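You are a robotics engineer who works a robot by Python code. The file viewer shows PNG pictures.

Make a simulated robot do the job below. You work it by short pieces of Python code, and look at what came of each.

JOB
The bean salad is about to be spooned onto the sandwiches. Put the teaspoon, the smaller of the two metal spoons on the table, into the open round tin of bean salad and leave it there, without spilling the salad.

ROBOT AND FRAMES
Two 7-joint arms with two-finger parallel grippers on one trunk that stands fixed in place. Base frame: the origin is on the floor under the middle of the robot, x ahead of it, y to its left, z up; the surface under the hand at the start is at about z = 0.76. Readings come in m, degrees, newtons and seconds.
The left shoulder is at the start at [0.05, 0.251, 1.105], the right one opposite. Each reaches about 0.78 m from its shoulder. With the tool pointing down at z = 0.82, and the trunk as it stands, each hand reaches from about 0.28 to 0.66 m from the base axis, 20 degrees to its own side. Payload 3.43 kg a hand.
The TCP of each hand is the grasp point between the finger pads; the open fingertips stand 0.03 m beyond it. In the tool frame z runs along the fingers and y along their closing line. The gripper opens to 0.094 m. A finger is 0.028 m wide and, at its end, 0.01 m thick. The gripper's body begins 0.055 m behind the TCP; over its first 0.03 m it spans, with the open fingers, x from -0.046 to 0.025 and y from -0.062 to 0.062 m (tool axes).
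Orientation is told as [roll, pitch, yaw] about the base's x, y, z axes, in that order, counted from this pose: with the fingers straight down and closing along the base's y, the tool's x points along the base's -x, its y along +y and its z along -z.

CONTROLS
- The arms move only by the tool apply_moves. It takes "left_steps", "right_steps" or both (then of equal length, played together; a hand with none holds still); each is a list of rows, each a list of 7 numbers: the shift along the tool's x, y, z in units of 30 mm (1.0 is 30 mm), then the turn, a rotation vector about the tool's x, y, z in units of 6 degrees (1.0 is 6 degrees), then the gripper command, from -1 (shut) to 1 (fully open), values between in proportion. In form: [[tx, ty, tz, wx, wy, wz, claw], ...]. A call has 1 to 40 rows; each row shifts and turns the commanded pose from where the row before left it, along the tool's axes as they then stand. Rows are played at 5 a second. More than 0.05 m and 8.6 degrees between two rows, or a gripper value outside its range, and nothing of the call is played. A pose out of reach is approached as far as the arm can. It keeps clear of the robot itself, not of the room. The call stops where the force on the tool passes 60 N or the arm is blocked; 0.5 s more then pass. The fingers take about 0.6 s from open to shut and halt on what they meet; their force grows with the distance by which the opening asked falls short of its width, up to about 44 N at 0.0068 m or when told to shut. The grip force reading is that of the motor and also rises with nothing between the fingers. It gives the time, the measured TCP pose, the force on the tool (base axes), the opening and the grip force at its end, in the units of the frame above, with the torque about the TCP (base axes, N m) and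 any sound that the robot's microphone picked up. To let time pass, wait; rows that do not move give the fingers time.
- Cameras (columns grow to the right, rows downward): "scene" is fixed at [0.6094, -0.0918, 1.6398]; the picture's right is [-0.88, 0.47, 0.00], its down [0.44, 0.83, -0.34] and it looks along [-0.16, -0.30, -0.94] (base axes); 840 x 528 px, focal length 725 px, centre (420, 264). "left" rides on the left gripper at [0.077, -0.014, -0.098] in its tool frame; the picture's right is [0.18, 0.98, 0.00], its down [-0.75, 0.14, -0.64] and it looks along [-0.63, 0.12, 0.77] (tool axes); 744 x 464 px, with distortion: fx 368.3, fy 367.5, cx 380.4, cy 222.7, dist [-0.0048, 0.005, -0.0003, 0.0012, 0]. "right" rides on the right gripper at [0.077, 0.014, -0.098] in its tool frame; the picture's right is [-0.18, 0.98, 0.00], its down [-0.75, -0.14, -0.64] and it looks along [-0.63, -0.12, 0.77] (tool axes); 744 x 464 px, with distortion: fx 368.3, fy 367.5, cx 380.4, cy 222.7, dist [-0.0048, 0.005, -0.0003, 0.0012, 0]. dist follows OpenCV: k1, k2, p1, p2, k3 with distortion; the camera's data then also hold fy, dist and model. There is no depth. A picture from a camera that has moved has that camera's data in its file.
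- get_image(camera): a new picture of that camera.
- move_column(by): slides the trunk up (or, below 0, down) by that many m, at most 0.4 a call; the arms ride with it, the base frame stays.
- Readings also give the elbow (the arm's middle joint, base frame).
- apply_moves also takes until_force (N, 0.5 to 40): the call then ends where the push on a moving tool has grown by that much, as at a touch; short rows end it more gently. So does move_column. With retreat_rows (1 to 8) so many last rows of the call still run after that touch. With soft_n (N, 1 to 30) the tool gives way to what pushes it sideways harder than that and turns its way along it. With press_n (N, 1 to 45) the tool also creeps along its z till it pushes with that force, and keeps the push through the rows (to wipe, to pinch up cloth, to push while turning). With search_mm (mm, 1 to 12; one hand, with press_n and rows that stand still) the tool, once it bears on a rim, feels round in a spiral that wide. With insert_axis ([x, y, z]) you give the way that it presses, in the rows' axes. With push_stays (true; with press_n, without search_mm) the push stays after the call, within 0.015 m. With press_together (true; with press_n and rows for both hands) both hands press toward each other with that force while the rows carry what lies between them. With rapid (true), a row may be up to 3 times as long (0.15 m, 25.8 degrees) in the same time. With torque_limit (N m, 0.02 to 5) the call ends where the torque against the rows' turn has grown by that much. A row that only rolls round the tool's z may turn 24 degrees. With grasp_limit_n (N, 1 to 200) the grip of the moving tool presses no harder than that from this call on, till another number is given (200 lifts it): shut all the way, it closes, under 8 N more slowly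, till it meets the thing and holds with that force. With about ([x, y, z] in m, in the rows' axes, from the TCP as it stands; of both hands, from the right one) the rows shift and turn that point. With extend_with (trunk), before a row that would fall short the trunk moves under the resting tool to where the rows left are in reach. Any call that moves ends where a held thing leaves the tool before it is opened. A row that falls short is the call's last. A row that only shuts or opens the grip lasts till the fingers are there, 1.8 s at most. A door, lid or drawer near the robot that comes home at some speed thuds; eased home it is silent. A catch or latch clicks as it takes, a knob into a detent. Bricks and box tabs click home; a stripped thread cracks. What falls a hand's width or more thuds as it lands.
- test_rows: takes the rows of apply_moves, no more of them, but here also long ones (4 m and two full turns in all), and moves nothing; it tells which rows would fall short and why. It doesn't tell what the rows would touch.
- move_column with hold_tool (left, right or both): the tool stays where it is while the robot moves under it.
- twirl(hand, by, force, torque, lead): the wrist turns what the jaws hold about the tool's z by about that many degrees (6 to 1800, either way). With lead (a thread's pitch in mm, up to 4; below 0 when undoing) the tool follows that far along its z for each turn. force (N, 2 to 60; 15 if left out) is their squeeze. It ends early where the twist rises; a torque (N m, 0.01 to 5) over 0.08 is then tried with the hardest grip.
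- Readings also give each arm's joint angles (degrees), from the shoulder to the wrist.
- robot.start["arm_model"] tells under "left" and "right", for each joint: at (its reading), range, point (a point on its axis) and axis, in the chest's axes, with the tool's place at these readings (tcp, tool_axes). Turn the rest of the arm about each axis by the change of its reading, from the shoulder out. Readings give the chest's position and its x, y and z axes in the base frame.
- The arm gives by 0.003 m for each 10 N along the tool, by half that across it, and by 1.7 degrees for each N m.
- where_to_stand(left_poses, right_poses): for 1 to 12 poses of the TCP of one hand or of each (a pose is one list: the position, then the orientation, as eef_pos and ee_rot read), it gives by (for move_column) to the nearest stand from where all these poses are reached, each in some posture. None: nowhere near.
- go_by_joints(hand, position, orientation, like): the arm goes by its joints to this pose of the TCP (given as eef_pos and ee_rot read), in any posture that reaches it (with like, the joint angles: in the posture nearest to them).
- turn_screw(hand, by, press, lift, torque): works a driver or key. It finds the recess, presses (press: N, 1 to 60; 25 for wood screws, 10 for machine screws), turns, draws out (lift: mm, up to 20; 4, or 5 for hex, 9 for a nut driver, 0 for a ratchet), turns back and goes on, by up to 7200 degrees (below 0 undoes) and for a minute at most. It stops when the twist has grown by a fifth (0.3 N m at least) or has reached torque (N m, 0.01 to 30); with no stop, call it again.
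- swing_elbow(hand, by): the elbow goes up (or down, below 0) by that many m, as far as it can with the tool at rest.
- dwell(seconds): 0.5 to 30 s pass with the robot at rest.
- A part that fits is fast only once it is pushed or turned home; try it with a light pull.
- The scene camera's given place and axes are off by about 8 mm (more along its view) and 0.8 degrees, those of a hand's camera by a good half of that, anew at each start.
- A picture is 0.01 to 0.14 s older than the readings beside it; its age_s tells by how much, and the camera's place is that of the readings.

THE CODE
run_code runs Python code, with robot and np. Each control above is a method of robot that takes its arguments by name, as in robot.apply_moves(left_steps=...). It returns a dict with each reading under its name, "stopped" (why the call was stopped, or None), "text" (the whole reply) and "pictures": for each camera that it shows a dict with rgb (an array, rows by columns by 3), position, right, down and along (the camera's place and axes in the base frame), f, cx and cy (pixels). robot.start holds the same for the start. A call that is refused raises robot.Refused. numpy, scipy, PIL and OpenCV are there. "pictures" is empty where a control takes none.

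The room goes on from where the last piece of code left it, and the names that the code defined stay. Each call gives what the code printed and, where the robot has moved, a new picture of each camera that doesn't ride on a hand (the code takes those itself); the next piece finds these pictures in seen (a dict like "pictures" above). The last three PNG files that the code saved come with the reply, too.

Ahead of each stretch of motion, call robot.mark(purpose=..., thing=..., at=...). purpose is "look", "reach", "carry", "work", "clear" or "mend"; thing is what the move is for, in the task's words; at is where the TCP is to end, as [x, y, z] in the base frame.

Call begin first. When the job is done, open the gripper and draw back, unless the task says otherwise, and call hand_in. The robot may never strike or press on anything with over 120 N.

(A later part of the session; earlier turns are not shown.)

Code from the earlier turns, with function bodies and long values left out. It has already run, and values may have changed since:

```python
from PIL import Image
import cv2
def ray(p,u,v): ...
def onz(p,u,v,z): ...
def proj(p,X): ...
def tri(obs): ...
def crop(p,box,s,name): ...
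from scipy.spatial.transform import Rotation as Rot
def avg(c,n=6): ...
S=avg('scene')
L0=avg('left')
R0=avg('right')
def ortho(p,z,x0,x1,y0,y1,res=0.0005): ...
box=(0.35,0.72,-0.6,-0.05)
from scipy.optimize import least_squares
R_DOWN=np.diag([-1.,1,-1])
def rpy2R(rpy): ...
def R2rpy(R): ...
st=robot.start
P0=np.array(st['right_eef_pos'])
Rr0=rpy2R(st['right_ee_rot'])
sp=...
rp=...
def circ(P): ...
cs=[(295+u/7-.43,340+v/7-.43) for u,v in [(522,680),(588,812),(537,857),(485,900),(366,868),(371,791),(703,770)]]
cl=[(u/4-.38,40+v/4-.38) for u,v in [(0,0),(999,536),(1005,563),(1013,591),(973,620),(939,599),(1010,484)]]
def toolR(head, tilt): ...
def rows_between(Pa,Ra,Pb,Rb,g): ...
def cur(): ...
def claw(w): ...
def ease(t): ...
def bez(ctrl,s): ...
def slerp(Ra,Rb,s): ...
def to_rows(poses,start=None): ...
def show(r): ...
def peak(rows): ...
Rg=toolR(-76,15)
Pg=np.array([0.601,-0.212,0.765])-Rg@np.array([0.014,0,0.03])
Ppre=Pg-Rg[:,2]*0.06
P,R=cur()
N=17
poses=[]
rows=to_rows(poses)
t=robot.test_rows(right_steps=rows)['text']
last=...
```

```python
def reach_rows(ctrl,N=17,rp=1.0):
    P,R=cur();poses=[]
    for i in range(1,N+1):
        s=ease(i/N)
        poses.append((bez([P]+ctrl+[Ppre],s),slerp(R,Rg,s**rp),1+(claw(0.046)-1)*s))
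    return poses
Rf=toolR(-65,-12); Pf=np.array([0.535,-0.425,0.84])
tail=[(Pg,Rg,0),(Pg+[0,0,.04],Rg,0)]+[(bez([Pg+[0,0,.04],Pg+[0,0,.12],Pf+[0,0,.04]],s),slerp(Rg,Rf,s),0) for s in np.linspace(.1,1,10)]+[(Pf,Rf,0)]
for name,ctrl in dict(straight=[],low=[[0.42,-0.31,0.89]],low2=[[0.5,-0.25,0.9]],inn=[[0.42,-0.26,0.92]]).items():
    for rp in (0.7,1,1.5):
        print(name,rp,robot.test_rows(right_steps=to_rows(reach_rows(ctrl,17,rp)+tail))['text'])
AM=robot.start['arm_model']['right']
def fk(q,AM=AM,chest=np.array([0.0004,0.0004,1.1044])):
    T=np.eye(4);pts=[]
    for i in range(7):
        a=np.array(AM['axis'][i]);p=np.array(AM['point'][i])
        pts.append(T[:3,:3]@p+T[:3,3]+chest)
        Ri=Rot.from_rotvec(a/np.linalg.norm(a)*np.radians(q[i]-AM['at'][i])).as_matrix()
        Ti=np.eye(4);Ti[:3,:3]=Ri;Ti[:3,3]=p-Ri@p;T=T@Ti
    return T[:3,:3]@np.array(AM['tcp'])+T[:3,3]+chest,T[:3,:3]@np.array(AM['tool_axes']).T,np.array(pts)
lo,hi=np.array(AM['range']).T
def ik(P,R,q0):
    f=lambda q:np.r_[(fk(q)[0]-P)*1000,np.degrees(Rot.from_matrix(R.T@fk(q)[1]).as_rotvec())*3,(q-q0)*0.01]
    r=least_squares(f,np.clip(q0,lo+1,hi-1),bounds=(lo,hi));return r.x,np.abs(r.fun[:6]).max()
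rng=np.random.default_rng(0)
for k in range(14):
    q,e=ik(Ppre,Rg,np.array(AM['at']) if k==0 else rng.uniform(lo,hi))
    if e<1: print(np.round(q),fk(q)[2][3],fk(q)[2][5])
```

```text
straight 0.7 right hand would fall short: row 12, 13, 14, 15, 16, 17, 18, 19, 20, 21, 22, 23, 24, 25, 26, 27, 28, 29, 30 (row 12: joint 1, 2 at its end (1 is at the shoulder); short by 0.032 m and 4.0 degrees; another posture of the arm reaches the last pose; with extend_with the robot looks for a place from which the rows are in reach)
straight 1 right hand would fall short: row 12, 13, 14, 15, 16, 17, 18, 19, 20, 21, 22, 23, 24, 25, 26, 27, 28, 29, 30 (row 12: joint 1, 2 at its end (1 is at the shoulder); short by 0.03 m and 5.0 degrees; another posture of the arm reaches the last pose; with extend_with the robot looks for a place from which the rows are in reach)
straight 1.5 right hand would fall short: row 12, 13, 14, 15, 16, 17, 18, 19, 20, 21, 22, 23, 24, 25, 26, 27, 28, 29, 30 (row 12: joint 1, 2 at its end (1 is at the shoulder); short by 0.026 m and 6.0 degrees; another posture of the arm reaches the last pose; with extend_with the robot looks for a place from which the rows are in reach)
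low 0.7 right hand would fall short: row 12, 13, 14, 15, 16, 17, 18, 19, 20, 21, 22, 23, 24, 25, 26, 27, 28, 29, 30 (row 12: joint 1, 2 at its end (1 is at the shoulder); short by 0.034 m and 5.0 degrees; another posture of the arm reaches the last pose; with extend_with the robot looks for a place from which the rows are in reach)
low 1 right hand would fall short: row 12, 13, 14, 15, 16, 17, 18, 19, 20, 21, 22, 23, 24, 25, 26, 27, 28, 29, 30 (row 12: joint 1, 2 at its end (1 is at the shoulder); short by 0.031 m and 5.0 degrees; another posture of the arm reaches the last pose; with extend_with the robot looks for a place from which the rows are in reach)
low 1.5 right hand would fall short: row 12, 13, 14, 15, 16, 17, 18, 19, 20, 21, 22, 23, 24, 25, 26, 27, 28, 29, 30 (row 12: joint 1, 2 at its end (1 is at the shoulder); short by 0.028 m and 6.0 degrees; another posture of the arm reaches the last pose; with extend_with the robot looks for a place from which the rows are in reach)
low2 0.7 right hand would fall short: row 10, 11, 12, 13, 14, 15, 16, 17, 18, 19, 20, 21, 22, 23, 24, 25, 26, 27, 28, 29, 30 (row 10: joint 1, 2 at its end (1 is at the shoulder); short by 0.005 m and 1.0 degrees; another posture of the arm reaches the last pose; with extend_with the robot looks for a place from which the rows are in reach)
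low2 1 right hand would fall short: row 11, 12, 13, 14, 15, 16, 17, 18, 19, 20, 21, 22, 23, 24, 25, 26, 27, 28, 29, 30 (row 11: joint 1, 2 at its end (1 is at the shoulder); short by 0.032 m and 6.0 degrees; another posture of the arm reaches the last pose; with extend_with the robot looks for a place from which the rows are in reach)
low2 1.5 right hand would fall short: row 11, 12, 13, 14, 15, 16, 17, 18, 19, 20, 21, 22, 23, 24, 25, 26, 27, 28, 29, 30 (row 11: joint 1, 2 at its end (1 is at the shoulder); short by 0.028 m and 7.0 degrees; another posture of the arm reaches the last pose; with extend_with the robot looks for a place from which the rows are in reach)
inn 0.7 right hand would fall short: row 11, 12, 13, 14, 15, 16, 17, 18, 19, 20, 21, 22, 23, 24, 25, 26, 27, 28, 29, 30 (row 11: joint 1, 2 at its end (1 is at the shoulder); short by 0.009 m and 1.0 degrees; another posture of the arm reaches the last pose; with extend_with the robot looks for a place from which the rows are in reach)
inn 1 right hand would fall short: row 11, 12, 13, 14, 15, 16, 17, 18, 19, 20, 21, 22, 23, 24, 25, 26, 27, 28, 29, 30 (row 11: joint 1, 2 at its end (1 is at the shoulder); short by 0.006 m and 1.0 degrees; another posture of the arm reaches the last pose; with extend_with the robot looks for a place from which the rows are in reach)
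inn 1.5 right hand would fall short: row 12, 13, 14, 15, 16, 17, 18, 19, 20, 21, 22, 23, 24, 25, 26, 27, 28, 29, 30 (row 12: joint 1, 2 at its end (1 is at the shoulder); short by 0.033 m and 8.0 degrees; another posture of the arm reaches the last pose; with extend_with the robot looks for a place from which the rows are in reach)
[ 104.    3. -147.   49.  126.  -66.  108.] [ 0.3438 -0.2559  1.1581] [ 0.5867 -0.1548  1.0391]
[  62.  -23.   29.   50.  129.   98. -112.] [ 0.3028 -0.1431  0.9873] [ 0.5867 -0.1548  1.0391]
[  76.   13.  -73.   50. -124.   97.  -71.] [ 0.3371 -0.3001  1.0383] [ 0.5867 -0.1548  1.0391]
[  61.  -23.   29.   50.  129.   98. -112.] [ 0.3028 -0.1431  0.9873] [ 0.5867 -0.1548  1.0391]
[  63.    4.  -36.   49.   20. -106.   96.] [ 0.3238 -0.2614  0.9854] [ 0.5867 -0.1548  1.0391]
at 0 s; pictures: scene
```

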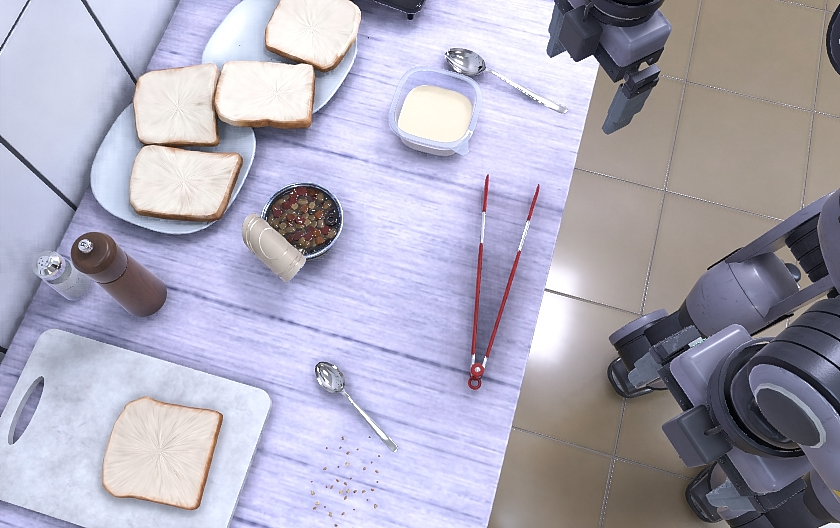

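```python
q0=np.array(AM['at'])
cands=[]
for seed in ([63,4,-36,49,20,-106,96],[70,11,-55,50,38,-102,103],[76,13,-73,50,56,-97,109],[85,14,-95,50,78,-88,112],[95,11,-120,50,100,-77,112]):
    q,e=ik(Ppre,Rg,np.array(seed,float));cands.append(q)
    print(np.round(q),round(e,2))
    for s in np.linspace(0,1,7):
        p,R,pts=fk(q0+(q-q0)*s);d=(Ppre-P0)/np.linalg.norm(Ppre-P0)
        print('   ',p,np.round(R2rpy(R)),'dev',round(np.linalg.norm(np.cross(p-P0,d)),3),'elbow',pts[3],'wrist',pts[5])
print(onz(S,385,8,0.765),onz(S,143,295,0.765))
```

```text
[  63.    4.  -36.   49.   20. -106.   96.] 0.0
    [ 0.2585 -0.3871  1.0199] [-0. -0.  0.] dev 0.001 elbow [-0.0033 -0.4952  1.2667] wrist [ 0.2584 -0.3871  1.2099]
    [ 0.34   -0.4385  1.0142] [  5. -11. -15.] dev 0.084 elbow [ 0.0283 -0.5392  1.1771] wrist [ 0.3006 -0.4458  1.1999]
    [ 0.4149 -0.4715  0.9819] [ 12. -13. -33.] dev 0.148 elbow [ 0.0844 -0.5468  1.0902] wrist [ 0.3563 -0.4816  1.1623]
    [ 0.4854 -0.465   0.9302] [ 15. -10. -50.] dev 0.177 elbow [ 0.1559 -0.5169  1.0208] wrist [ 0.4271 -0.4746  1.1108]
    [ 0.5462 -0.4102  0.8796] [ 12.  -5. -62.] dev 0.161 elbow [ 0.2296 -0.4535  0.9789] wrist [ 0.5026 -0.4139  1.0645]
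    [ 0.5868 -0.3159  0.8509] [  5.  -6. -71.] dev 0.098 elbow [ 0.2901 -0.3645  0.9681] wrist [ 0.5631 -0.3021  1.0389]
    [ 0.5986 -0.2025  0.8556] [ -0. -15. -76.] dev 0.0 elbow [ 0.3237 -0.2611  0.9852] wrist [ 0.5867 -0.1548  1.0391]
[  69.   10.  -55.   49.   39. -102.  104.] 0.0
    [ 0.2585 -0.3871  1.0199] [-0. -0.  0.] dev 0.001 elbow [-0.0033 -0.4952  1.2667] wrist [ 0.2584 -0.3871  1.2099]
    [ 0.3309 -0.4345  1.0057] [  8.  -8. -18.] dev 0.075 elbow [ 0.0248 -0.5383  1.1796] wrist [ 0.2996 -0.4505  1.1924]
    [ 0.3998 -0.4591  0.9635] [ 14.  -6. -36.] dev 0.131 elbow [ 0.0792 -0.5475  1.0967] wrist [ 0.3566 -0.4847  1.1467]
    [ 0.4678 -0.4429  0.9079] [ 15.  -1. -50.] dev 0.154 elbow [ 0.1511 -0.5221  1.0322] wrist [ 0.429  -0.471   1.0917]
    [ 0.5289 -0.3845  0.8611] [  9.   2. -61.] dev 0.137 elbow [ 0.2271 -0.4649  0.9954] wrist [ 0.5044 -0.4039  1.0485]
    [ 0.5743 -0.2981  0.841 ] [  3.  -3. -69.] dev 0.082 elbow [ 0.2918 -0.3829  0.9892] wrist [ 0.5628 -0.2923  1.0306]
    [ 0.5986 -0.2025  0.8556] [  0. -15. -76.] dev 0.0 elbow [ 0.331  -0.2856  1.0092] wrist [ 0.5867 -0.1548  1.0391]
[ 76.  13. -73.  49.  56. -96. 109.] 0.0
    [ 0.2585 -0.3871  1.0199] [-0. -0.  0.] dev 0.001 elbow [-0.0033 -0.4952  1.2667] wrist [ 0.2584 -0.3871  1.2099]
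    [ 0.324  -0.4295  0.9984] [ 10.  -5. -20.] dev 0.068 elbow [ 0.0219 -0.5378  1.1804] wrist [ 0.2985 -0.455   1.1849]
    [ 0.3884 -0.4452  0.9483] [ 16.   0. -37.] dev 0.117 elbow [ 0.0759 -0.5479  1.1001] wrist [ 0.3565 -0.487   1.1309]
    [ 0.4537 -0.4194  0.8896] [ 15.   7. -51.] dev 0.135 elbow [ 0.1496 -0.5247  1.0404] wrist [ 0.4306 -0.4663  1.0722]
    [ 0.5135 -0.3582  0.8453] [  7.   8. -61.] dev 0.117 elbow [ 0.2282 -0.471   1.0104] wrist [ 0.5055 -0.3932  1.0319]
    [ 0.5622 -0.2804  0.8312] [  0.   1. -69.] dev 0.071 elbow [ 0.2956 -0.3932  1.0117] wrist [ 0.5621 -0.2824  1.0212]
    [ 0.5986 -0.2025  0.8556] [  0. -15. -76.] dev 0.0 elbow [ 0.3371 -0.3     1.0384] wrist [ 0.5867 -0.1548  1.0391]
[ 85.  14. -96.  49.  77. -88. 113.] 0.0
    [ 0.2585 -0.3871  1.0199] [-0. -0.  0.] dev 0.001 elbow [-0.0033 -0.4952  1.2667] wrist [ 0.2584 -0.3871  1.2099]
    [ 0.3176 -0.4214  0.9892] [ 13.  -1. -22.] dev 0.059 elbow [ 0.0195 -0.5379  1.179 ] wrist [ 0.2975 -0.4601  1.1741]
    [ 0.378  -0.4233  0.9308] [ 19.   8. -39.] dev 0.1 elbow [ 0.0752 -0.548   1.1   ] wrist [ 0.3574 -0.4873  1.1085]
    [ 0.4392 -0.384   0.8688] [ 15.  16. -51.] dev 0.113 elbow [ 0.1528 -0.5248  1.0462] wrist [ 0.4332 -0.4556  1.0447]
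    [ 0.495  -0.3198  0.8262] [  5.  16. -61.] dev 0.1 elbow [ 0.2351 -0.4717  1.0266] wrist [ 0.5064 -0.3747  1.0078]
    [ 0.5462 -0.2555  0.8174] [ -3.   5. -68.] dev 0.067 elbow [ 0.3035 -0.3952  1.0405] wrist [ 0.5602 -0.2674  1.0065]
    [ 0.5986 -0.2025  0.8556] [ -0. -15. -76.] dev 0.0 elbow [ 0.3428 -0.3042  1.0788] wrist [ 0.5867 -0.1548  1.0391]
[  95.   11. -120.   49.  100.  -77.  113.] 0.0
    [ 0.2585 -0.3871  1.0199] [-0. -0.  0.] dev 0.001 elbow [-0.0033 -0.4952  1.2667] wrist [ 0.2584 -0.3871  1.2099]
    [ 0.3125 -0.4092  0.9787] [ 17.   3. -23.] dev 0.05 elbow [ 0.019  -0.539   1.1746] wrist [ 0.2976 -0.4643  1.16  ]
    [ 0.3695 -0.3921  0.9123] [ 24.  16. -38.] dev 0.084 elbow [ 0.0795 -0.5475  1.095 ] wrist [ 0.3604 -0.4821  1.0794]
    [ 0.424  -0.3359  0.8477] [ 17.  27. -50.] dev 0.098 elbow [ 0.1636 -0.5207  1.0473] wrist [ 0.4367 -0.4347  1.0095]
    [ 0.4718 -0.2705  0.8047] [  2.  26. -61.] dev 0.103 elbow [ 0.2495 -0.4634  1.0402] wrist [ 0.5054 -0.3461  0.9758]
    [ 0.5254 -0.2262  0.7987] [ -6.  10. -68.] dev 0.083 elbow [ 0.3154 -0.3834  1.0697] wrist [ 0.5559 -0.2479  0.985 ]
    [ 0.5986 -0.2025  0.8556] [ -0. -15. -76.] dev 0.0 elbow [ 0.3456 -0.2905  1.1216] wrist [ 0.5867 -0.1548  1.0391]
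[ 0.3165 -0.7549  0.765 ] [ 0.7883 -0.5024  0.765 ]
at 0 s; pictures: none, as the robot has not moved
```

```python
Ppre=Pg-Rg[:,2]*0.06+np.array([0,-0.005,0.05])
for seed in ([76,13,-73,50,56,-97,109],[85,14,-85,50,70,-95,112],[90,14,-95,50,78,-88,112]):
    q,e=ik(Ppre,Rg,np.array(seed,float))
    print(np.round(q),round(e,2),'grasp',np.round(ik(Pg,Rg,q)[0]),'place',np.round(ik(Pf,Rf,q)[0]))
    for s in np.linspace(0,1,7)[1:]:
        p,R,pts=fk(q0+(q-q0)*s);d=(Ppre-P0)/np.linalg.norm(Ppre-P0)
        print('   ',p,np.round(R2rpy(R)),'dev',round(np.linalg.norm(np.cross(p-P0,d)),3),'elbow',pts[3],'wrist',pts[5])
```

```text
[  80.   15.  -71.   52.   58. -102.  108.] 0.0 grasp [ 71.  12. -74.  43.  55. -89. 106.] place [ 67.  44. -57.  49.  78. -96.  66.]
    [ 0.3214 -0.4285  1.0026] [ 10.  -5. -20.] dev 0.065 elbow [ 0.0203 -0.5374  1.1811] wrist [ 0.2964 -0.4531  1.1893]
    [ 0.3849 -0.4436  0.9599] [ 16.  -0. -36.] dev 0.113 elbow [ 0.0744 -0.5481  1.1027] wrist [ 0.3532 -0.4846  1.1427]
    [ 0.4512 -0.4189  0.9108] [ 15.   6. -49.] dev 0.132 elbow [ 0.1492 -0.5262  1.0465] wrist [ 0.4276 -0.4653  1.0935]
    [ 0.5133 -0.3599  0.8773] [  8.   8. -59.] dev 0.117 elbow [ 0.2296 -0.4744  1.0216] wrist [ 0.5039 -0.3948  1.0638]
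    [ 0.5636 -0.2841  0.8733] [  1.   0. -68.] dev 0.072 elbow [ 0.2982 -0.3987  1.0288] wrist [ 0.562  -0.2863  1.0633]
    [ 0.5986 -0.2075  0.9056] [ -0. -15. -76.] dev 0.0 elbow [ 0.3401 -0.3074  1.0611] wrist [ 0.5867 -0.1598  1.0891]
[ 86.  16. -85.  52.  70. -96. 111.] 0.0 grasp [ 76.  13. -88.  43.  67. -84. 109.] place [ 74.  46. -73.  49.  89. -91.  67.]
    [ 0.3175 -0.4239  0.9975] [ 12.  -3. -21.] dev 0.06 elbow [ 0.0185 -0.5374  1.1807] wrist [ 0.2957 -0.4563  1.1834]
    [ 0.3788 -0.4314  0.9499] [ 18.   4. -37.] dev 0.104 elbow [ 0.0731 -0.5482  1.1034] wrist [ 0.3538 -0.4856  1.1303]
    [ 0.4432 -0.3992  0.899 ] [ 15.  12. -49.] dev 0.12 elbow [ 0.1499 -0.5268  1.051 ] wrist [ 0.4296 -0.4604  1.0784]
    [ 0.5036 -0.3383  0.8666] [  7.  13. -59.] dev 0.106 elbow [ 0.232  -0.4761  1.0323] wrist [ 0.5055 -0.3852  1.0507]
    [ 0.5553 -0.2698  0.8658] [ -1.   3. -67.] dev 0.067 elbow [ 0.3011 -0.4019  1.047 ] wrist [ 0.5618 -0.2781  1.0555]
    [ 0.5986 -0.2075  0.9056] [ -0. -15. -76.] dev 0.0 elbow [ 0.3417 -0.3126  1.0863] wrist [ 0.5867 -0.1598  1.0891]
[ 91.  16. -95.  52.  80. -92. 112.] 0.0 grasp [ 80.  13. -98.  43.  76. -81. 110.] place [ 79.  47. -85.  49.  97. -88.  67.]
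    [ 0.3152 -0.42    0.9935] [ 13.  -1. -22.] dev 0.057 elbow [ 0.0175 -0.5375  1.1797] wrist [ 0.2953 -0.4585  1.1785]
    [ 0.3751 -0.421   0.9425] [ 20.   7. -38.] dev 0.097 elbow [ 0.0732 -0.5482  1.1028] wrist [ 0.3546 -0.4854  1.1201]
    [ 0.4379 -0.3825  0.8905] [ 16.  16. -49.] dev 0.111 elbow [ 0.152  -0.5265  1.0532] wrist [ 0.4315 -0.455   1.0661]
    [ 0.4964 -0.3204  0.8585] [  6.  16. -59.] dev 0.1 elbow [ 0.2355 -0.4755  1.0396] wrist [ 0.5067 -0.3762  1.0399]
    [ 0.5488 -0.2582  0.8595] [ -2.   5. -67.] dev 0.067 elbow [ 0.3041 -0.4014  1.0607] wrist [ 0.5615 -0.2709  1.0487]
    [ 0.5986 -0.2075  0.9056] [ -0. -15. -76.] dev 0.0 elbow [ 0.3422 -0.3126  1.1057] wrist [ 0.5867 -0.1598  1.0891]
at 0 s; pictures: none, as the robot has not moved
```

```python
robot.mark(purpose='reach',thing='teaspoon',at=[float(x) for x in Ppre])
last=robot.go_by_joints(hand='right',position=[float(x) for x in Ppre],orientation=[0,-15,-76],like=[80,15,-71,52,58,-102,108])
show(last);print(last['text'])
R1=avg('right');st1=last
Image.fromarray(R1['rgb']).resize((1488,928),Image.BICUBIC).save('a.png')
```

```text
stopped None
clock 4.3
right_eef_pos [0.599, -0.2082, 0.9061]
right_ee_rot [0.0, -15.1, -76.2]
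right_contact_force [0.3, 0.3, -0.2]
right_wrist_torque [0.04, 0.03, -0.01]
right_grip_width 0.0941
right_grasp_force 0.0
right_joint angles [80.0, 14.2, -70.3, 51.5, 57.1, -102.1, 108.2]
right_elbow [0.341, -0.3082, 1.0598]
left_eef_pos [0.3995, -0.0606, 1.0804]
chest position [0.0004, 0.0004, 1.1041]
clock: 4.3
left_eef_pos: [0.3995, -0.0606, 1.0804]
left_ee_rot: [0.0, 0.0, 0.2]
left_contact_force: [0.7, 0.3, 0.5]
left_wrist_torque: [0.01, 0.0, 0.0]
left_grip_width: 0.0937
left_grasp_force: 0.1
left_joint angles: [100.9, -5.6, -70.4, 72.5, 95.3, -110.7, 81.2]
left_elbow: [0.3399, 0.2035, 1.1667]
right_eef_pos: [0.599, -0.2082, 0.9061]
right_ee_rot: [0.0, -15.1, -76.2]
right_contact_force: [0.3, 0.3, -0.2]
right_wrist_torque: [0.04, 0.03, -0.01]
right_grip_width: 0.0941
right_grasp_force: 0.0
right_joint angles: [80.0, 14.2, -70.3, 51.5, 57.1, -102.1, 108.2]
right_elbow: [0.341, -0.3082, 1.0598]
trunk travel left (down, up): [-0.32, 0.112]
chest position: [0.0004, 0.0004, 1.1041]
chest axes: [[1.0, 0.0, 0.0], [0.0, 1.0, 0.0], [0.0, 0.0, 1.0]]
at 4 s; pictures: scene, a.png
```

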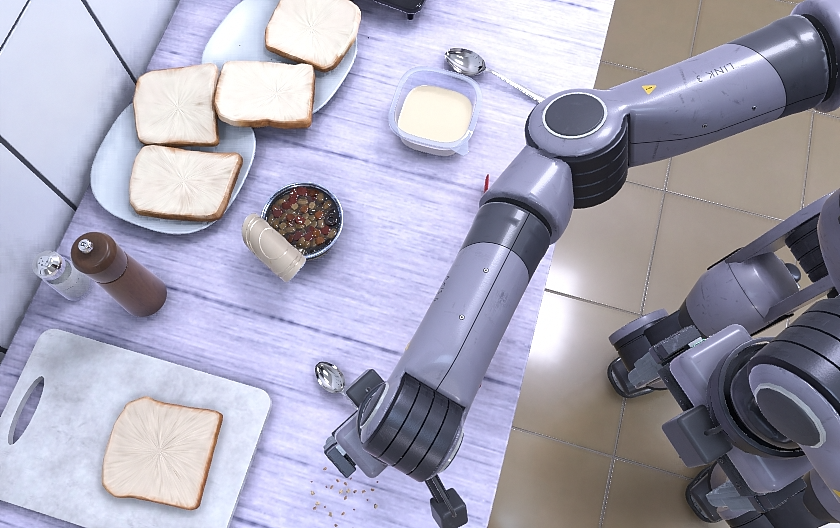

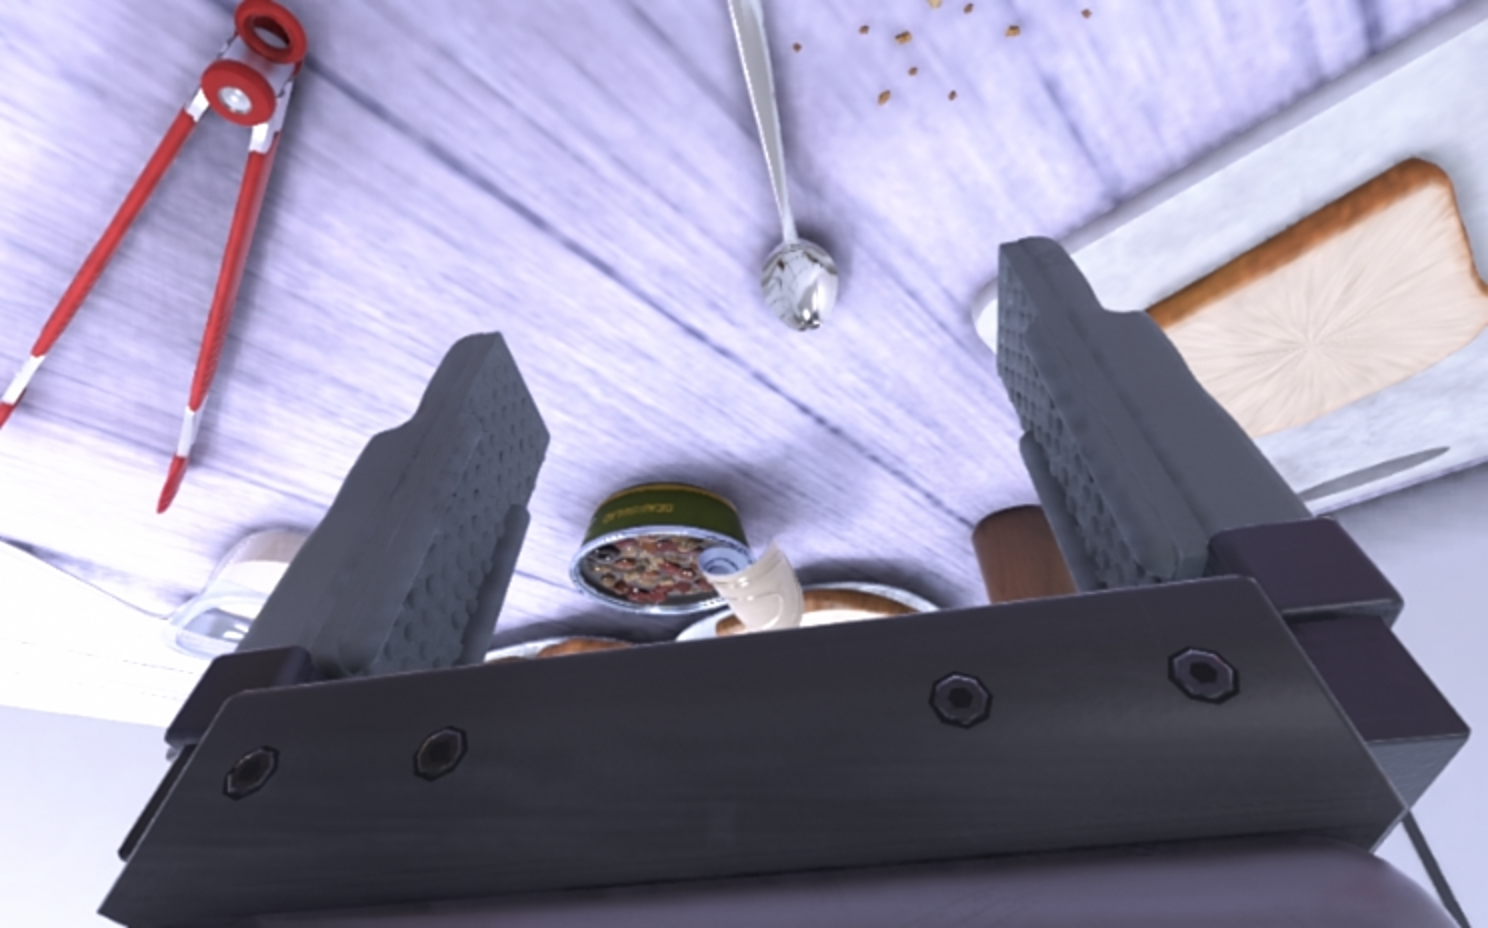

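```python
crop(R1,(270,230,420,330),8,'a.png')
crop(R1,(330,0,490,180),6,'b.png')
box=(0.44,0.72,-0.56,-0.12)
Image.fromarray(np.vstack([ortho(p,0.765,*box,res=0.0004) for p in (S,R1)])).save('c.png')
cs=[(295+u/7-.43,340+v/7-.43) for u,v in [(522,680),(438,766),(371,791),(334,687),(317,753),(222,756),(208,898),(303,888)]]
c1=[(u/2-.25,v/2-.25) for u,v in [(797,47),(864,29),(904,37),(884,97),(912,71),(952,95),(1013,31),(969,8)]]
for a,b in zip(cs,c1): print(tri([(S,*a),(R1,*b)]))
```

```text
(array([ 0.615 , -0.2109,  0.7655]), [np.float64(0.0009660771058196194), np.float64(0.0009660771058198907)])
(array([ 0.6334, -0.2047,  0.7667]), [np.float64(0.0007065632808099854), np.float64(0.0007065632808097752)])
(array([ 0.645 , -0.2062,  0.7674]), [np.float64(0.0007070704505219397), np.float64(0.0007070704505220063)])
(array([ 0.6432, -0.2246,  0.7659]), [np.float64(0.0007467982646683885), np.float64(0.0007467982646684986)])
(array([ 0.6502, -0.2163,  0.7659]), [np.float64(0.0004735168987367818), np.float64(0.0004735168987369319)])
(array([ 0.6645, -0.2234,  0.7654]), [np.float64(0.00040856540654043055), np.float64(0.0004085654065405881)])
(array([ 0.6762, -0.2034,  0.7669]), [np.float64(0.000412836563331298), np.float64(0.00041283656333118105)])
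(array([ 0.6615, -0.1975,  0.7678]), [np.float64(0.0003529303239409035), np.float64(0.0003529303239410875)])
at 4 s; pictures: a.png, b.png, c.png
```

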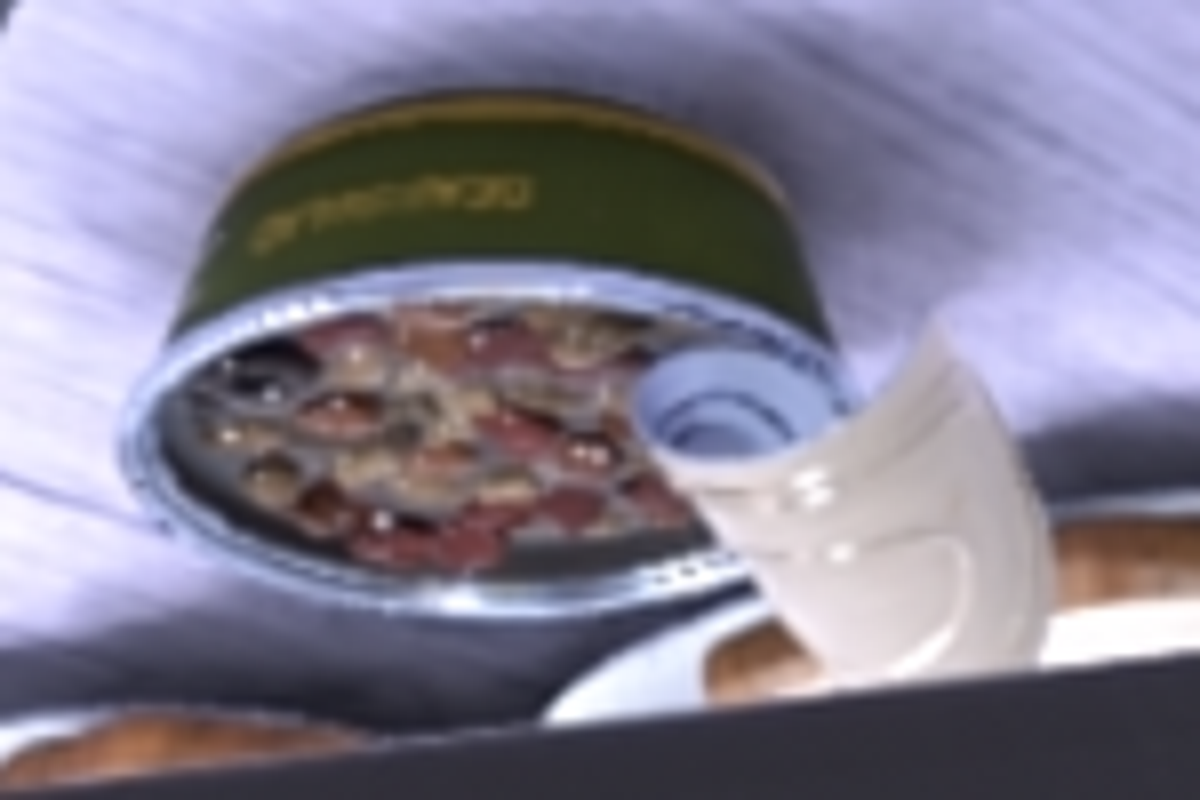

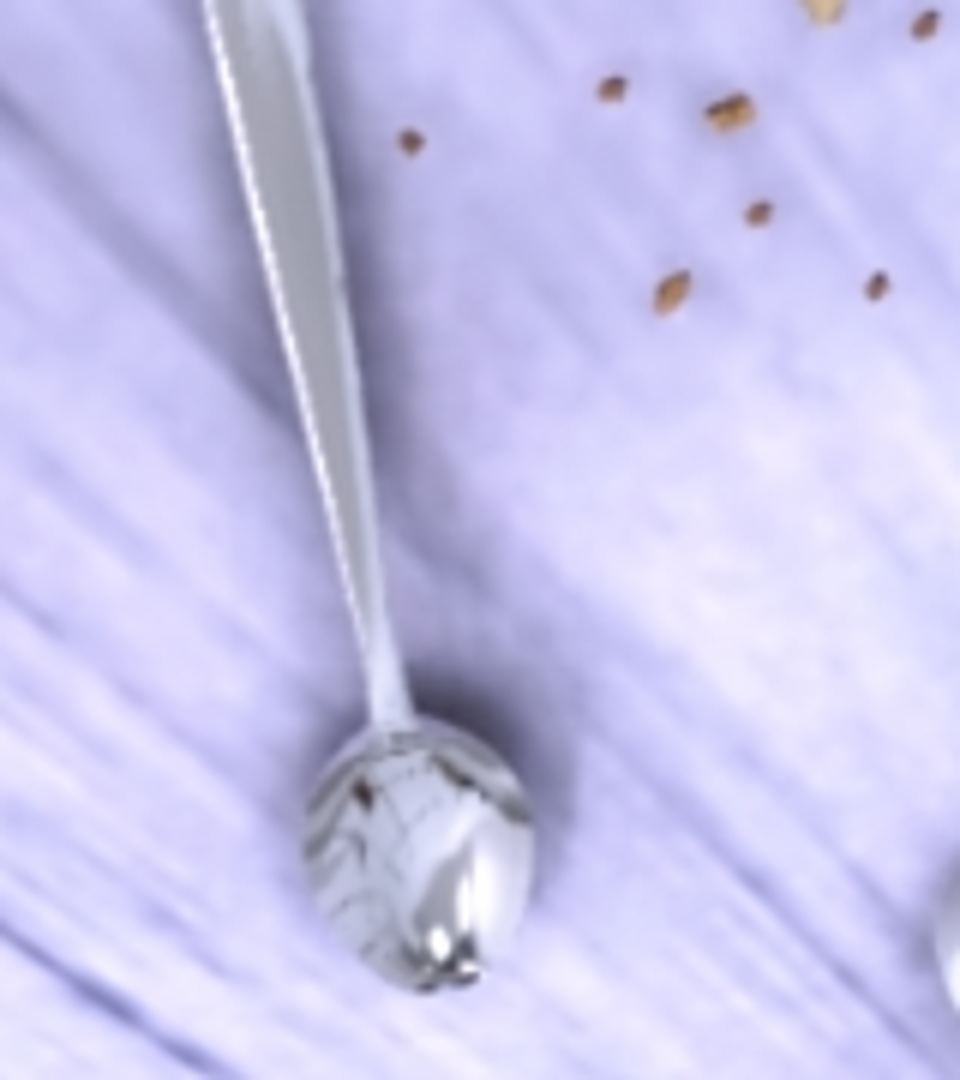

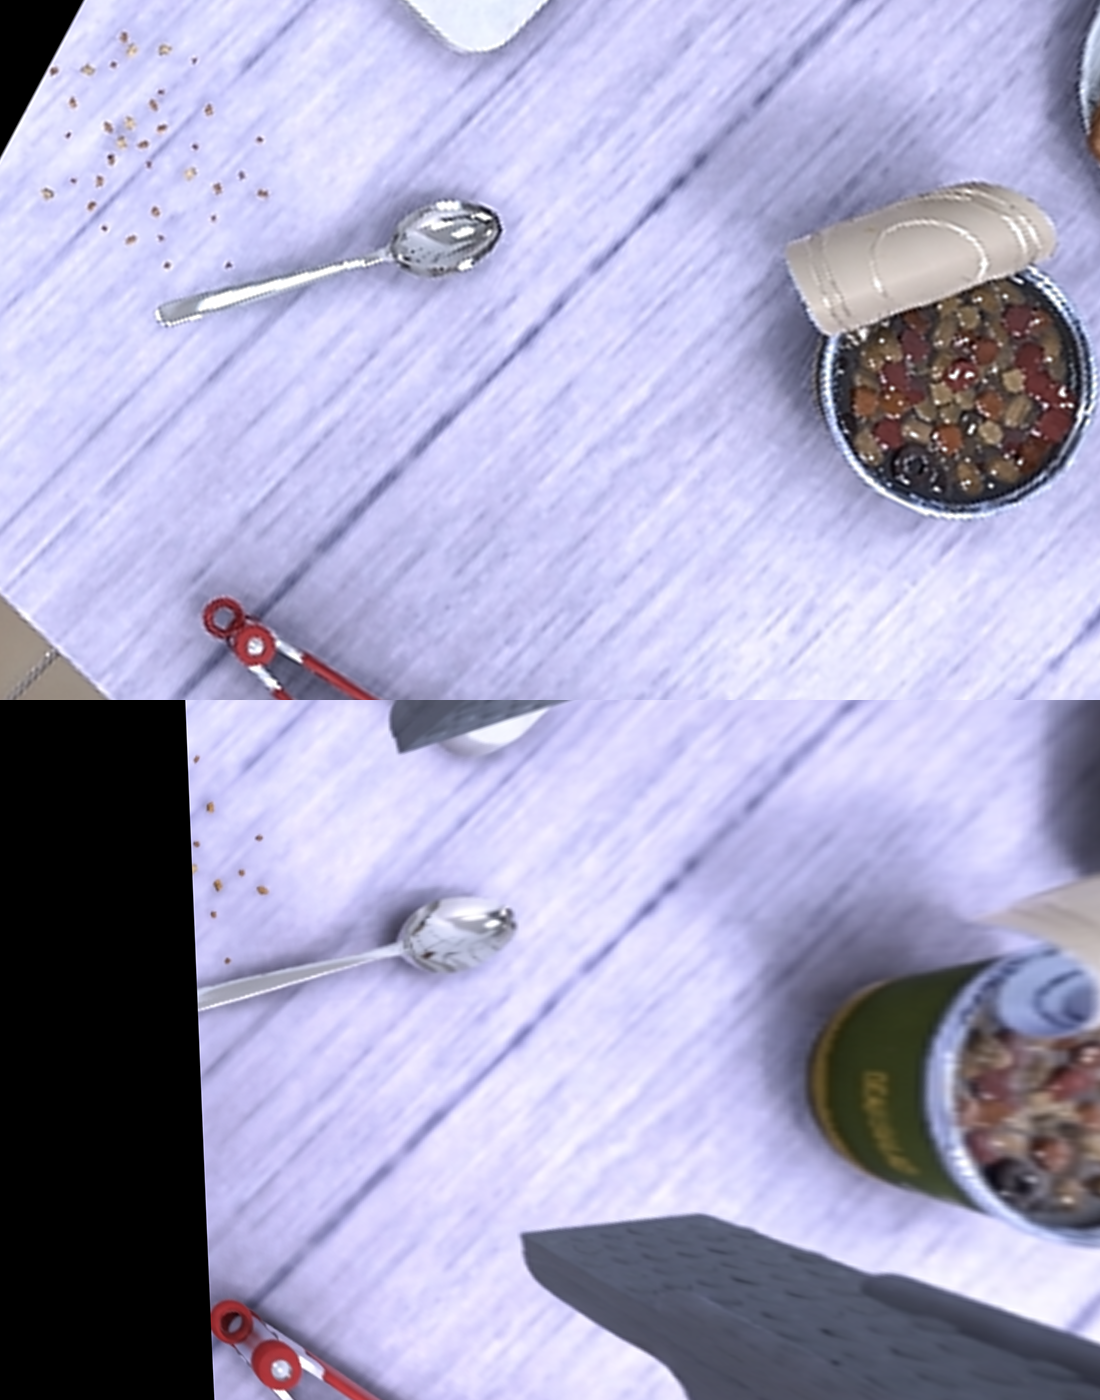

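```python
neck=tri([(S,295+335/7-.43,340+357/7-.43),(R1,330+390/6-.42,720/6-.42)]);tip=tri([(S,295+155/7-.43,340+165/7-.43),(R1,330+440/6-.42,993/6-.42)])
print('neck',neck,'tip',tip,'end',onz(S,295+707/7-.43,340+772/7-.43,0.767))
print('lid',tri([(S,225+565/7,165+660/7),(R1,270+635/8,230+400/8)]),tri([(S,225+425/7,165+815/7),(R1,270+938/8,230+320/8)]))
print('olive',tri([(S,225+745/7,165+380/7),(R1,270+262/8,230+365/8),(R0,295+365/6,240+243/6)]),'carrot',tri([(S,225+660/7,165+350/7),(R1,270+340/8,230+412/8),(R0,295+322/6,240+272/6)]))
r1p=[(270+u/8-.44,230+v/8-.44) for u,v in [(117,440),(160,355),(300,287),(480,260),(680,280),(820,350),(160,530),(300,595),(480,620),(650,605)]]
for z in (0.795,0.8,0.805): print(z,circ(np.array([onz(R1,u,v,z) for u,v in r1p])))
h=onz(R1,330+268/6-.42,60/6-.42,0.772);print('handle',h)
u=tip[0]-h;head=np.degrees(np.arctan2(u[1],u[0]));print(head)
Rg=toolR(head,15)
G=np.array([h[0],h[1],0.765])   # place of the fingertips' lower corner
Pg=G-Rg@np.array([0.014,0,0.03])
P,R=cur();N=8;Pa=Pg+[0,0,0.012]
poses=[(P+(Pa-P)*ease(i/N),slerp(R,Rg,ease(i/N)),1+(claw(0.034)-1)*min(1,i/6)) for i in range(1,N+1)]
rows=to_rows(poses);t=robot.test_rows(right_steps=rows)['text'];print(Pa,peak(rows),t)
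if 'every row is in reach' in t and abs(head+76)<4 and np.linalg.norm(G[:2]-[0.6,-0.205])<0.008:
    robot.mark(purpose='reach',thing='teaspoon',at=[float(x) for x in Pg])
    last=robot.apply_moves(right_steps=rows);show(last)
    R2=avg('right');st2=last
    Image.fromarray(R2['rgb']).resize((1488,928),Image.BICUBIC).save('a.png')
    crop(R2,(290,60,530,320),5,'b.png')
```

```text
neck (array([ 0.6187, -0.2736,  0.7725]), [np.float64(0.000616674210825823), np.float64(0.0006166742108255572)]) tip (array([ 0.6307, -0.3184,  0.7725]), [np.float64(0.0004238669844515613), np.float64(0.0004238669844519069)]) end [ 0.5934 -0.1831  0.767 ]
lid (array([ 0.5873, -0.4275,  0.8196]), [np.float64(0.00037067833682162847), np.float64(0.00037067833682177245)]) (array([ 0.6216, -0.4141,  0.8165]), [np.float64(0.00097719483553504), np.float64(0.0009771948355349659)])
olive (array([ 0.5365, -0.472 ,  0.7943]), [np.float64(0.0011925058373245896), np.float64(0.002637312860963618), np.float64(0.003100050608897946)]) carrot (array([ 0.5464, -0.4847,  0.794 ]), [np.float64(3.185243329016434e-05), np.float64(0.0017179368742782286), np.float64(0.0017318071875200459)])
0.795 (array([ 0.5684, -0.4948]), np.float64(0.0570363605230026))
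0.8 (array([ 0.5689, -0.4843]), np.float64(0.05548982146326852))
0.805 (array([ 0.5695, -0.4737]), np.float64(0.05394328240353526))
handle [ 0.6014 -0.2007  0.772 ]
-75.99017507695379
[ 0.6028 -0.2063  0.8096] (np.float64(0.01773348963869198), np.float64(0.042673794133890025)) every row is in reach
stopped None
clock 6.3
right_eef_pos [0.6009, -0.2053, 0.8082]
right_ee_rot [-0.2, -15.1, -75.7]
right_contact_force [0.9, -0.5, -0.5]
right_wrist_torque [0.03, 0.02, 0.01]
right_grip_width 0.0337
right_grasp_force 0.1
right_joint angles [71.7, 10.1, -71.6, 42.3, 52.5, -90.8, 106.2]
right_elbow [0.3329, -0.2839, 1.0166]
left_eef_pos [0.3995, -0.0606, 1.0804]
chest position [0.0004, 0.0004, 1.1041]
at 6 s; pictures: scene, a.png, b.png
```

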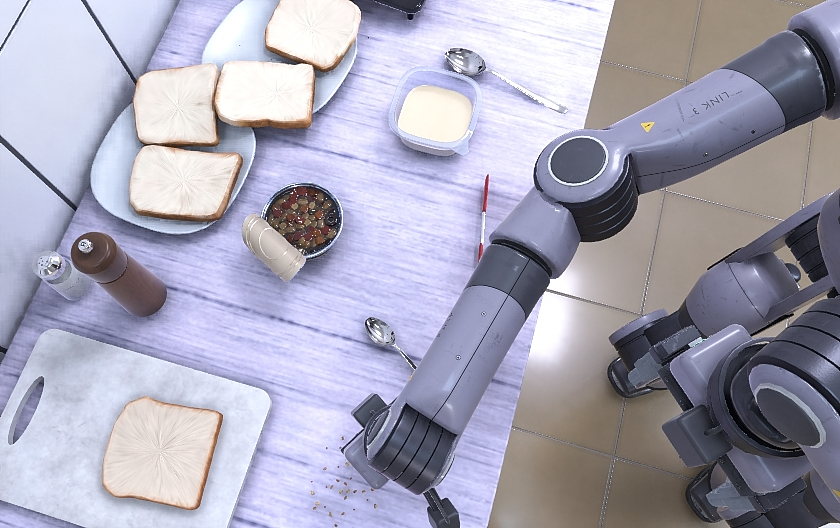

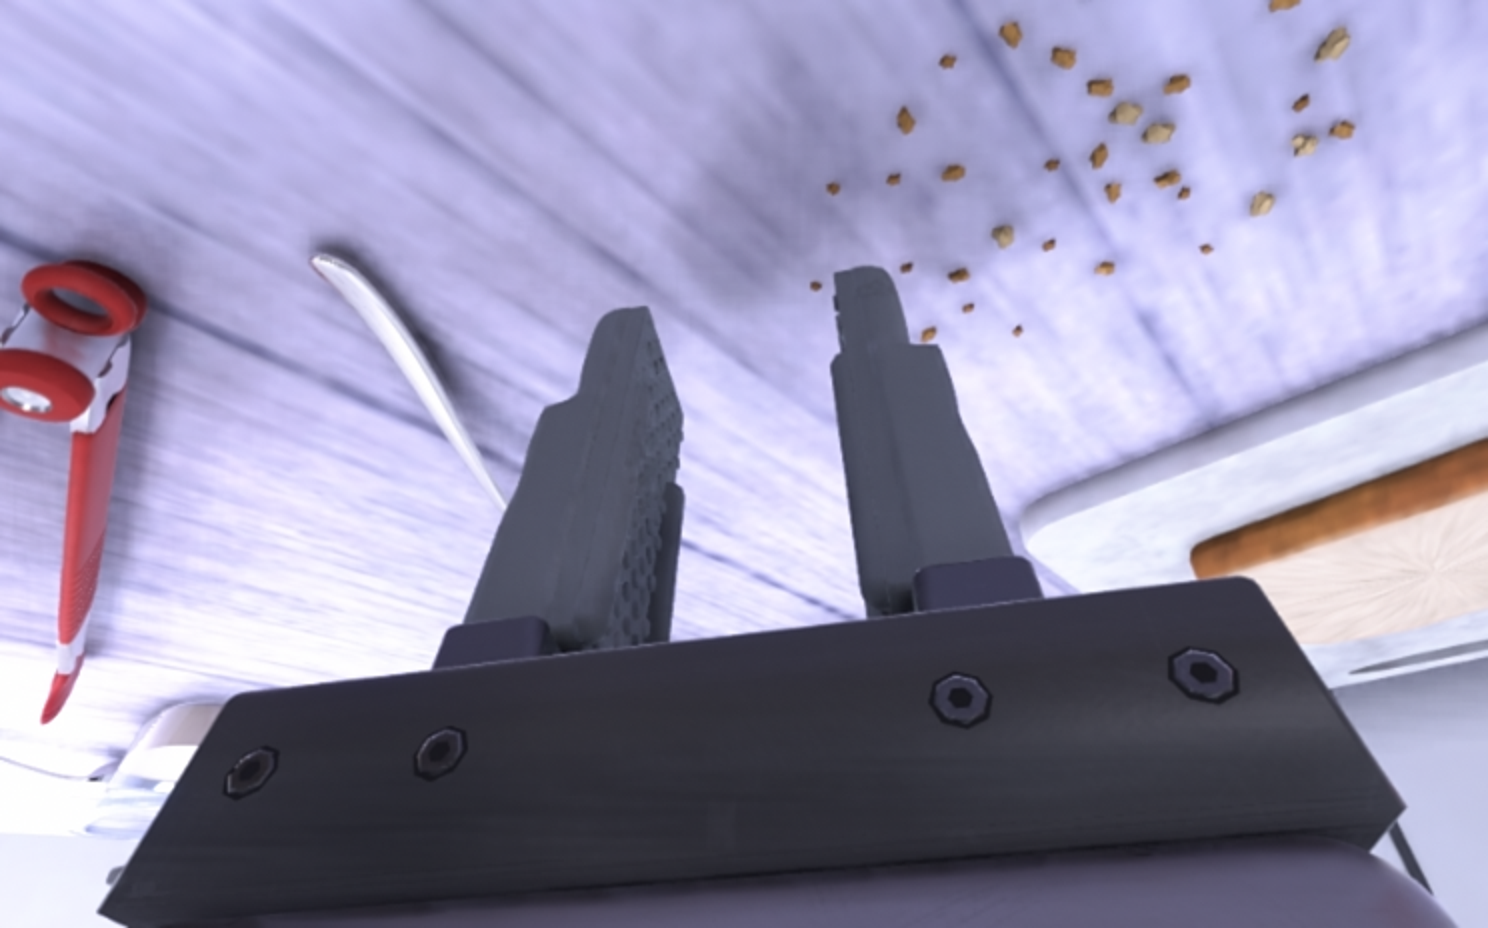

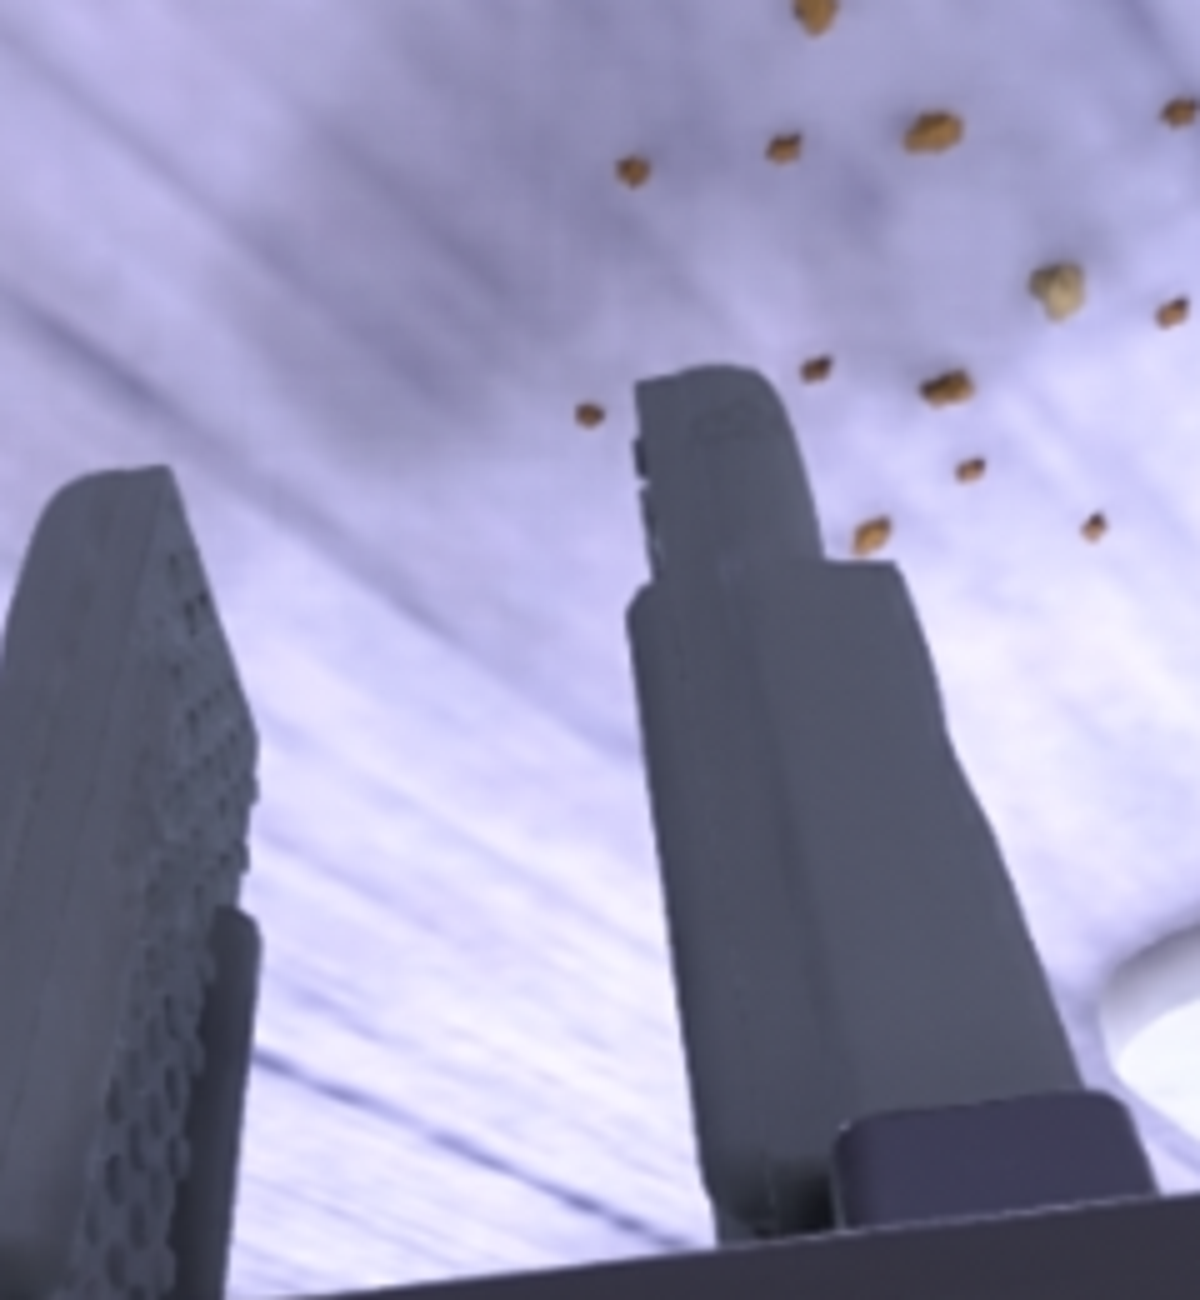

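```python
print(last['text'])
S2=avg('scene');R2=avg('right')
crop(S2,(345,300,465,420),8,'a.png')
crop(R2,(130,100,290,280),6,'b.png')
box=(0.44,0.72,-0.42,-0.12)
Image.fromarray(np.hstack([ortho(p,0.768,*box,res=0.0004) for p in (S2,R2)])).save('c.png')
c2=[(290+u/5-.4,60+v/5-.4) for u,v in [(589,414),(816,369),(946,387),(871,535),(970,469),(1094,526)]]+[(1104/2-.25,268/2-.25),(290+1172/5-.4,60+313/5-.4)]
for a,b,c in zip(cs,c1,c2): print(tri([(R2,*c),(R1,*b)]),tri([(R2,*c),(S,*a)])[0])
```

```text
clock: 6.3
left_eef_pos: [0.3995, -0.0606, 1.0804]
left_ee_rot: [0.0, 0.0, 0.2]
left_contact_force: [-0.1, -0.9, 0.5]
left_wrist_torque: [0.0, 0.01, -0.01]
left_grip_width: 0.0937
left_grasp_force: 0.1
left_joint angles: [100.9, -5.6, -70.4, 72.5, 95.3, -110.7, 81.2]
left_elbow: [0.3399, 0.2035, 1.1667]
right_eef_pos: [0.6009, -0.2053, 0.8082]
right_ee_rot: [-0.2, -15.1, -75.7]
right_contact_force: [0.9, -0.5, -0.5]
right_wrist_torque: [0.03, 0.02, 0.01]
right_grip_width: 0.0337
right_grasp_force: 0.1
right_joint angles: [71.7, 10.1, -71.6, 42.3, 52.5, -90.8, 106.2]
right_elbow: [0.3329, -0.2839, 1.0166]
right joints allow a turn about the tool's z of: [70.0, -280.0]
trunk travel left (down, up): [-0.32, 0.112]
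chest position: [0.0004, 0.0004, 1.1041]
chest axes: [[1.0, 0.0, 0.0], [0.0, 1.0, 0.0], [0.0, 0.0, 1.0]]
(array([ 0.6164, -0.2126,  0.7615]), [np.float64(2.8351793821643476e-05), np.float64(2.8351793821904884e-05)]) [ 0.6151 -0.2113  0.7632]
(array([ 0.6351, -0.2066,  0.7619]), [np.float64(5.70968891300276e-05), np.float64(5.709688913003662e-05)]) [ 0.6336 -0.205   0.7641]
(array([ 0.6472, -0.2085,  0.7615]), [np.float64(1.3773630192398369e-05), np.float64(1.3773630192499328e-05)]) [ 0.6453 -0.2066  0.7642]
(array([ 0.6449, -0.2263,  0.7621]), [np.float64(9.804037294958837e-05), np.float64(9.804037294946762e-05)]) [ 0.6435 -0.2249  0.7638]
(array([ 0.6521, -0.2182,  0.7616]), [np.float64(0.00020707068372714097), np.float64(0.0002070706837272526)]) [ 0.6506 -0.2165  0.7636]
(array([ 0.6663, -0.2252,  0.7616]), [np.float64(0.00016810714616862166), np.float64(0.00016810714616869113)]) [ 0.6648 -0.2236  0.7635]
(array([ 0.6786, -0.2054,  0.7619]), [np.float64(1.2899700888417533e-05), np.float64(1.2899700887949847e-05)]) [ 0.6765 -0.2037  0.7643]
(array([ 0.6639, -0.1998,  0.7617]), [np.float64(4.161166369142084e-05), np.float64(4.1611663691589376e-05)]) [ 0.6618 -0.1978  0.7646]
at 6 s; pictures: a.png, b.png, c.png
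```

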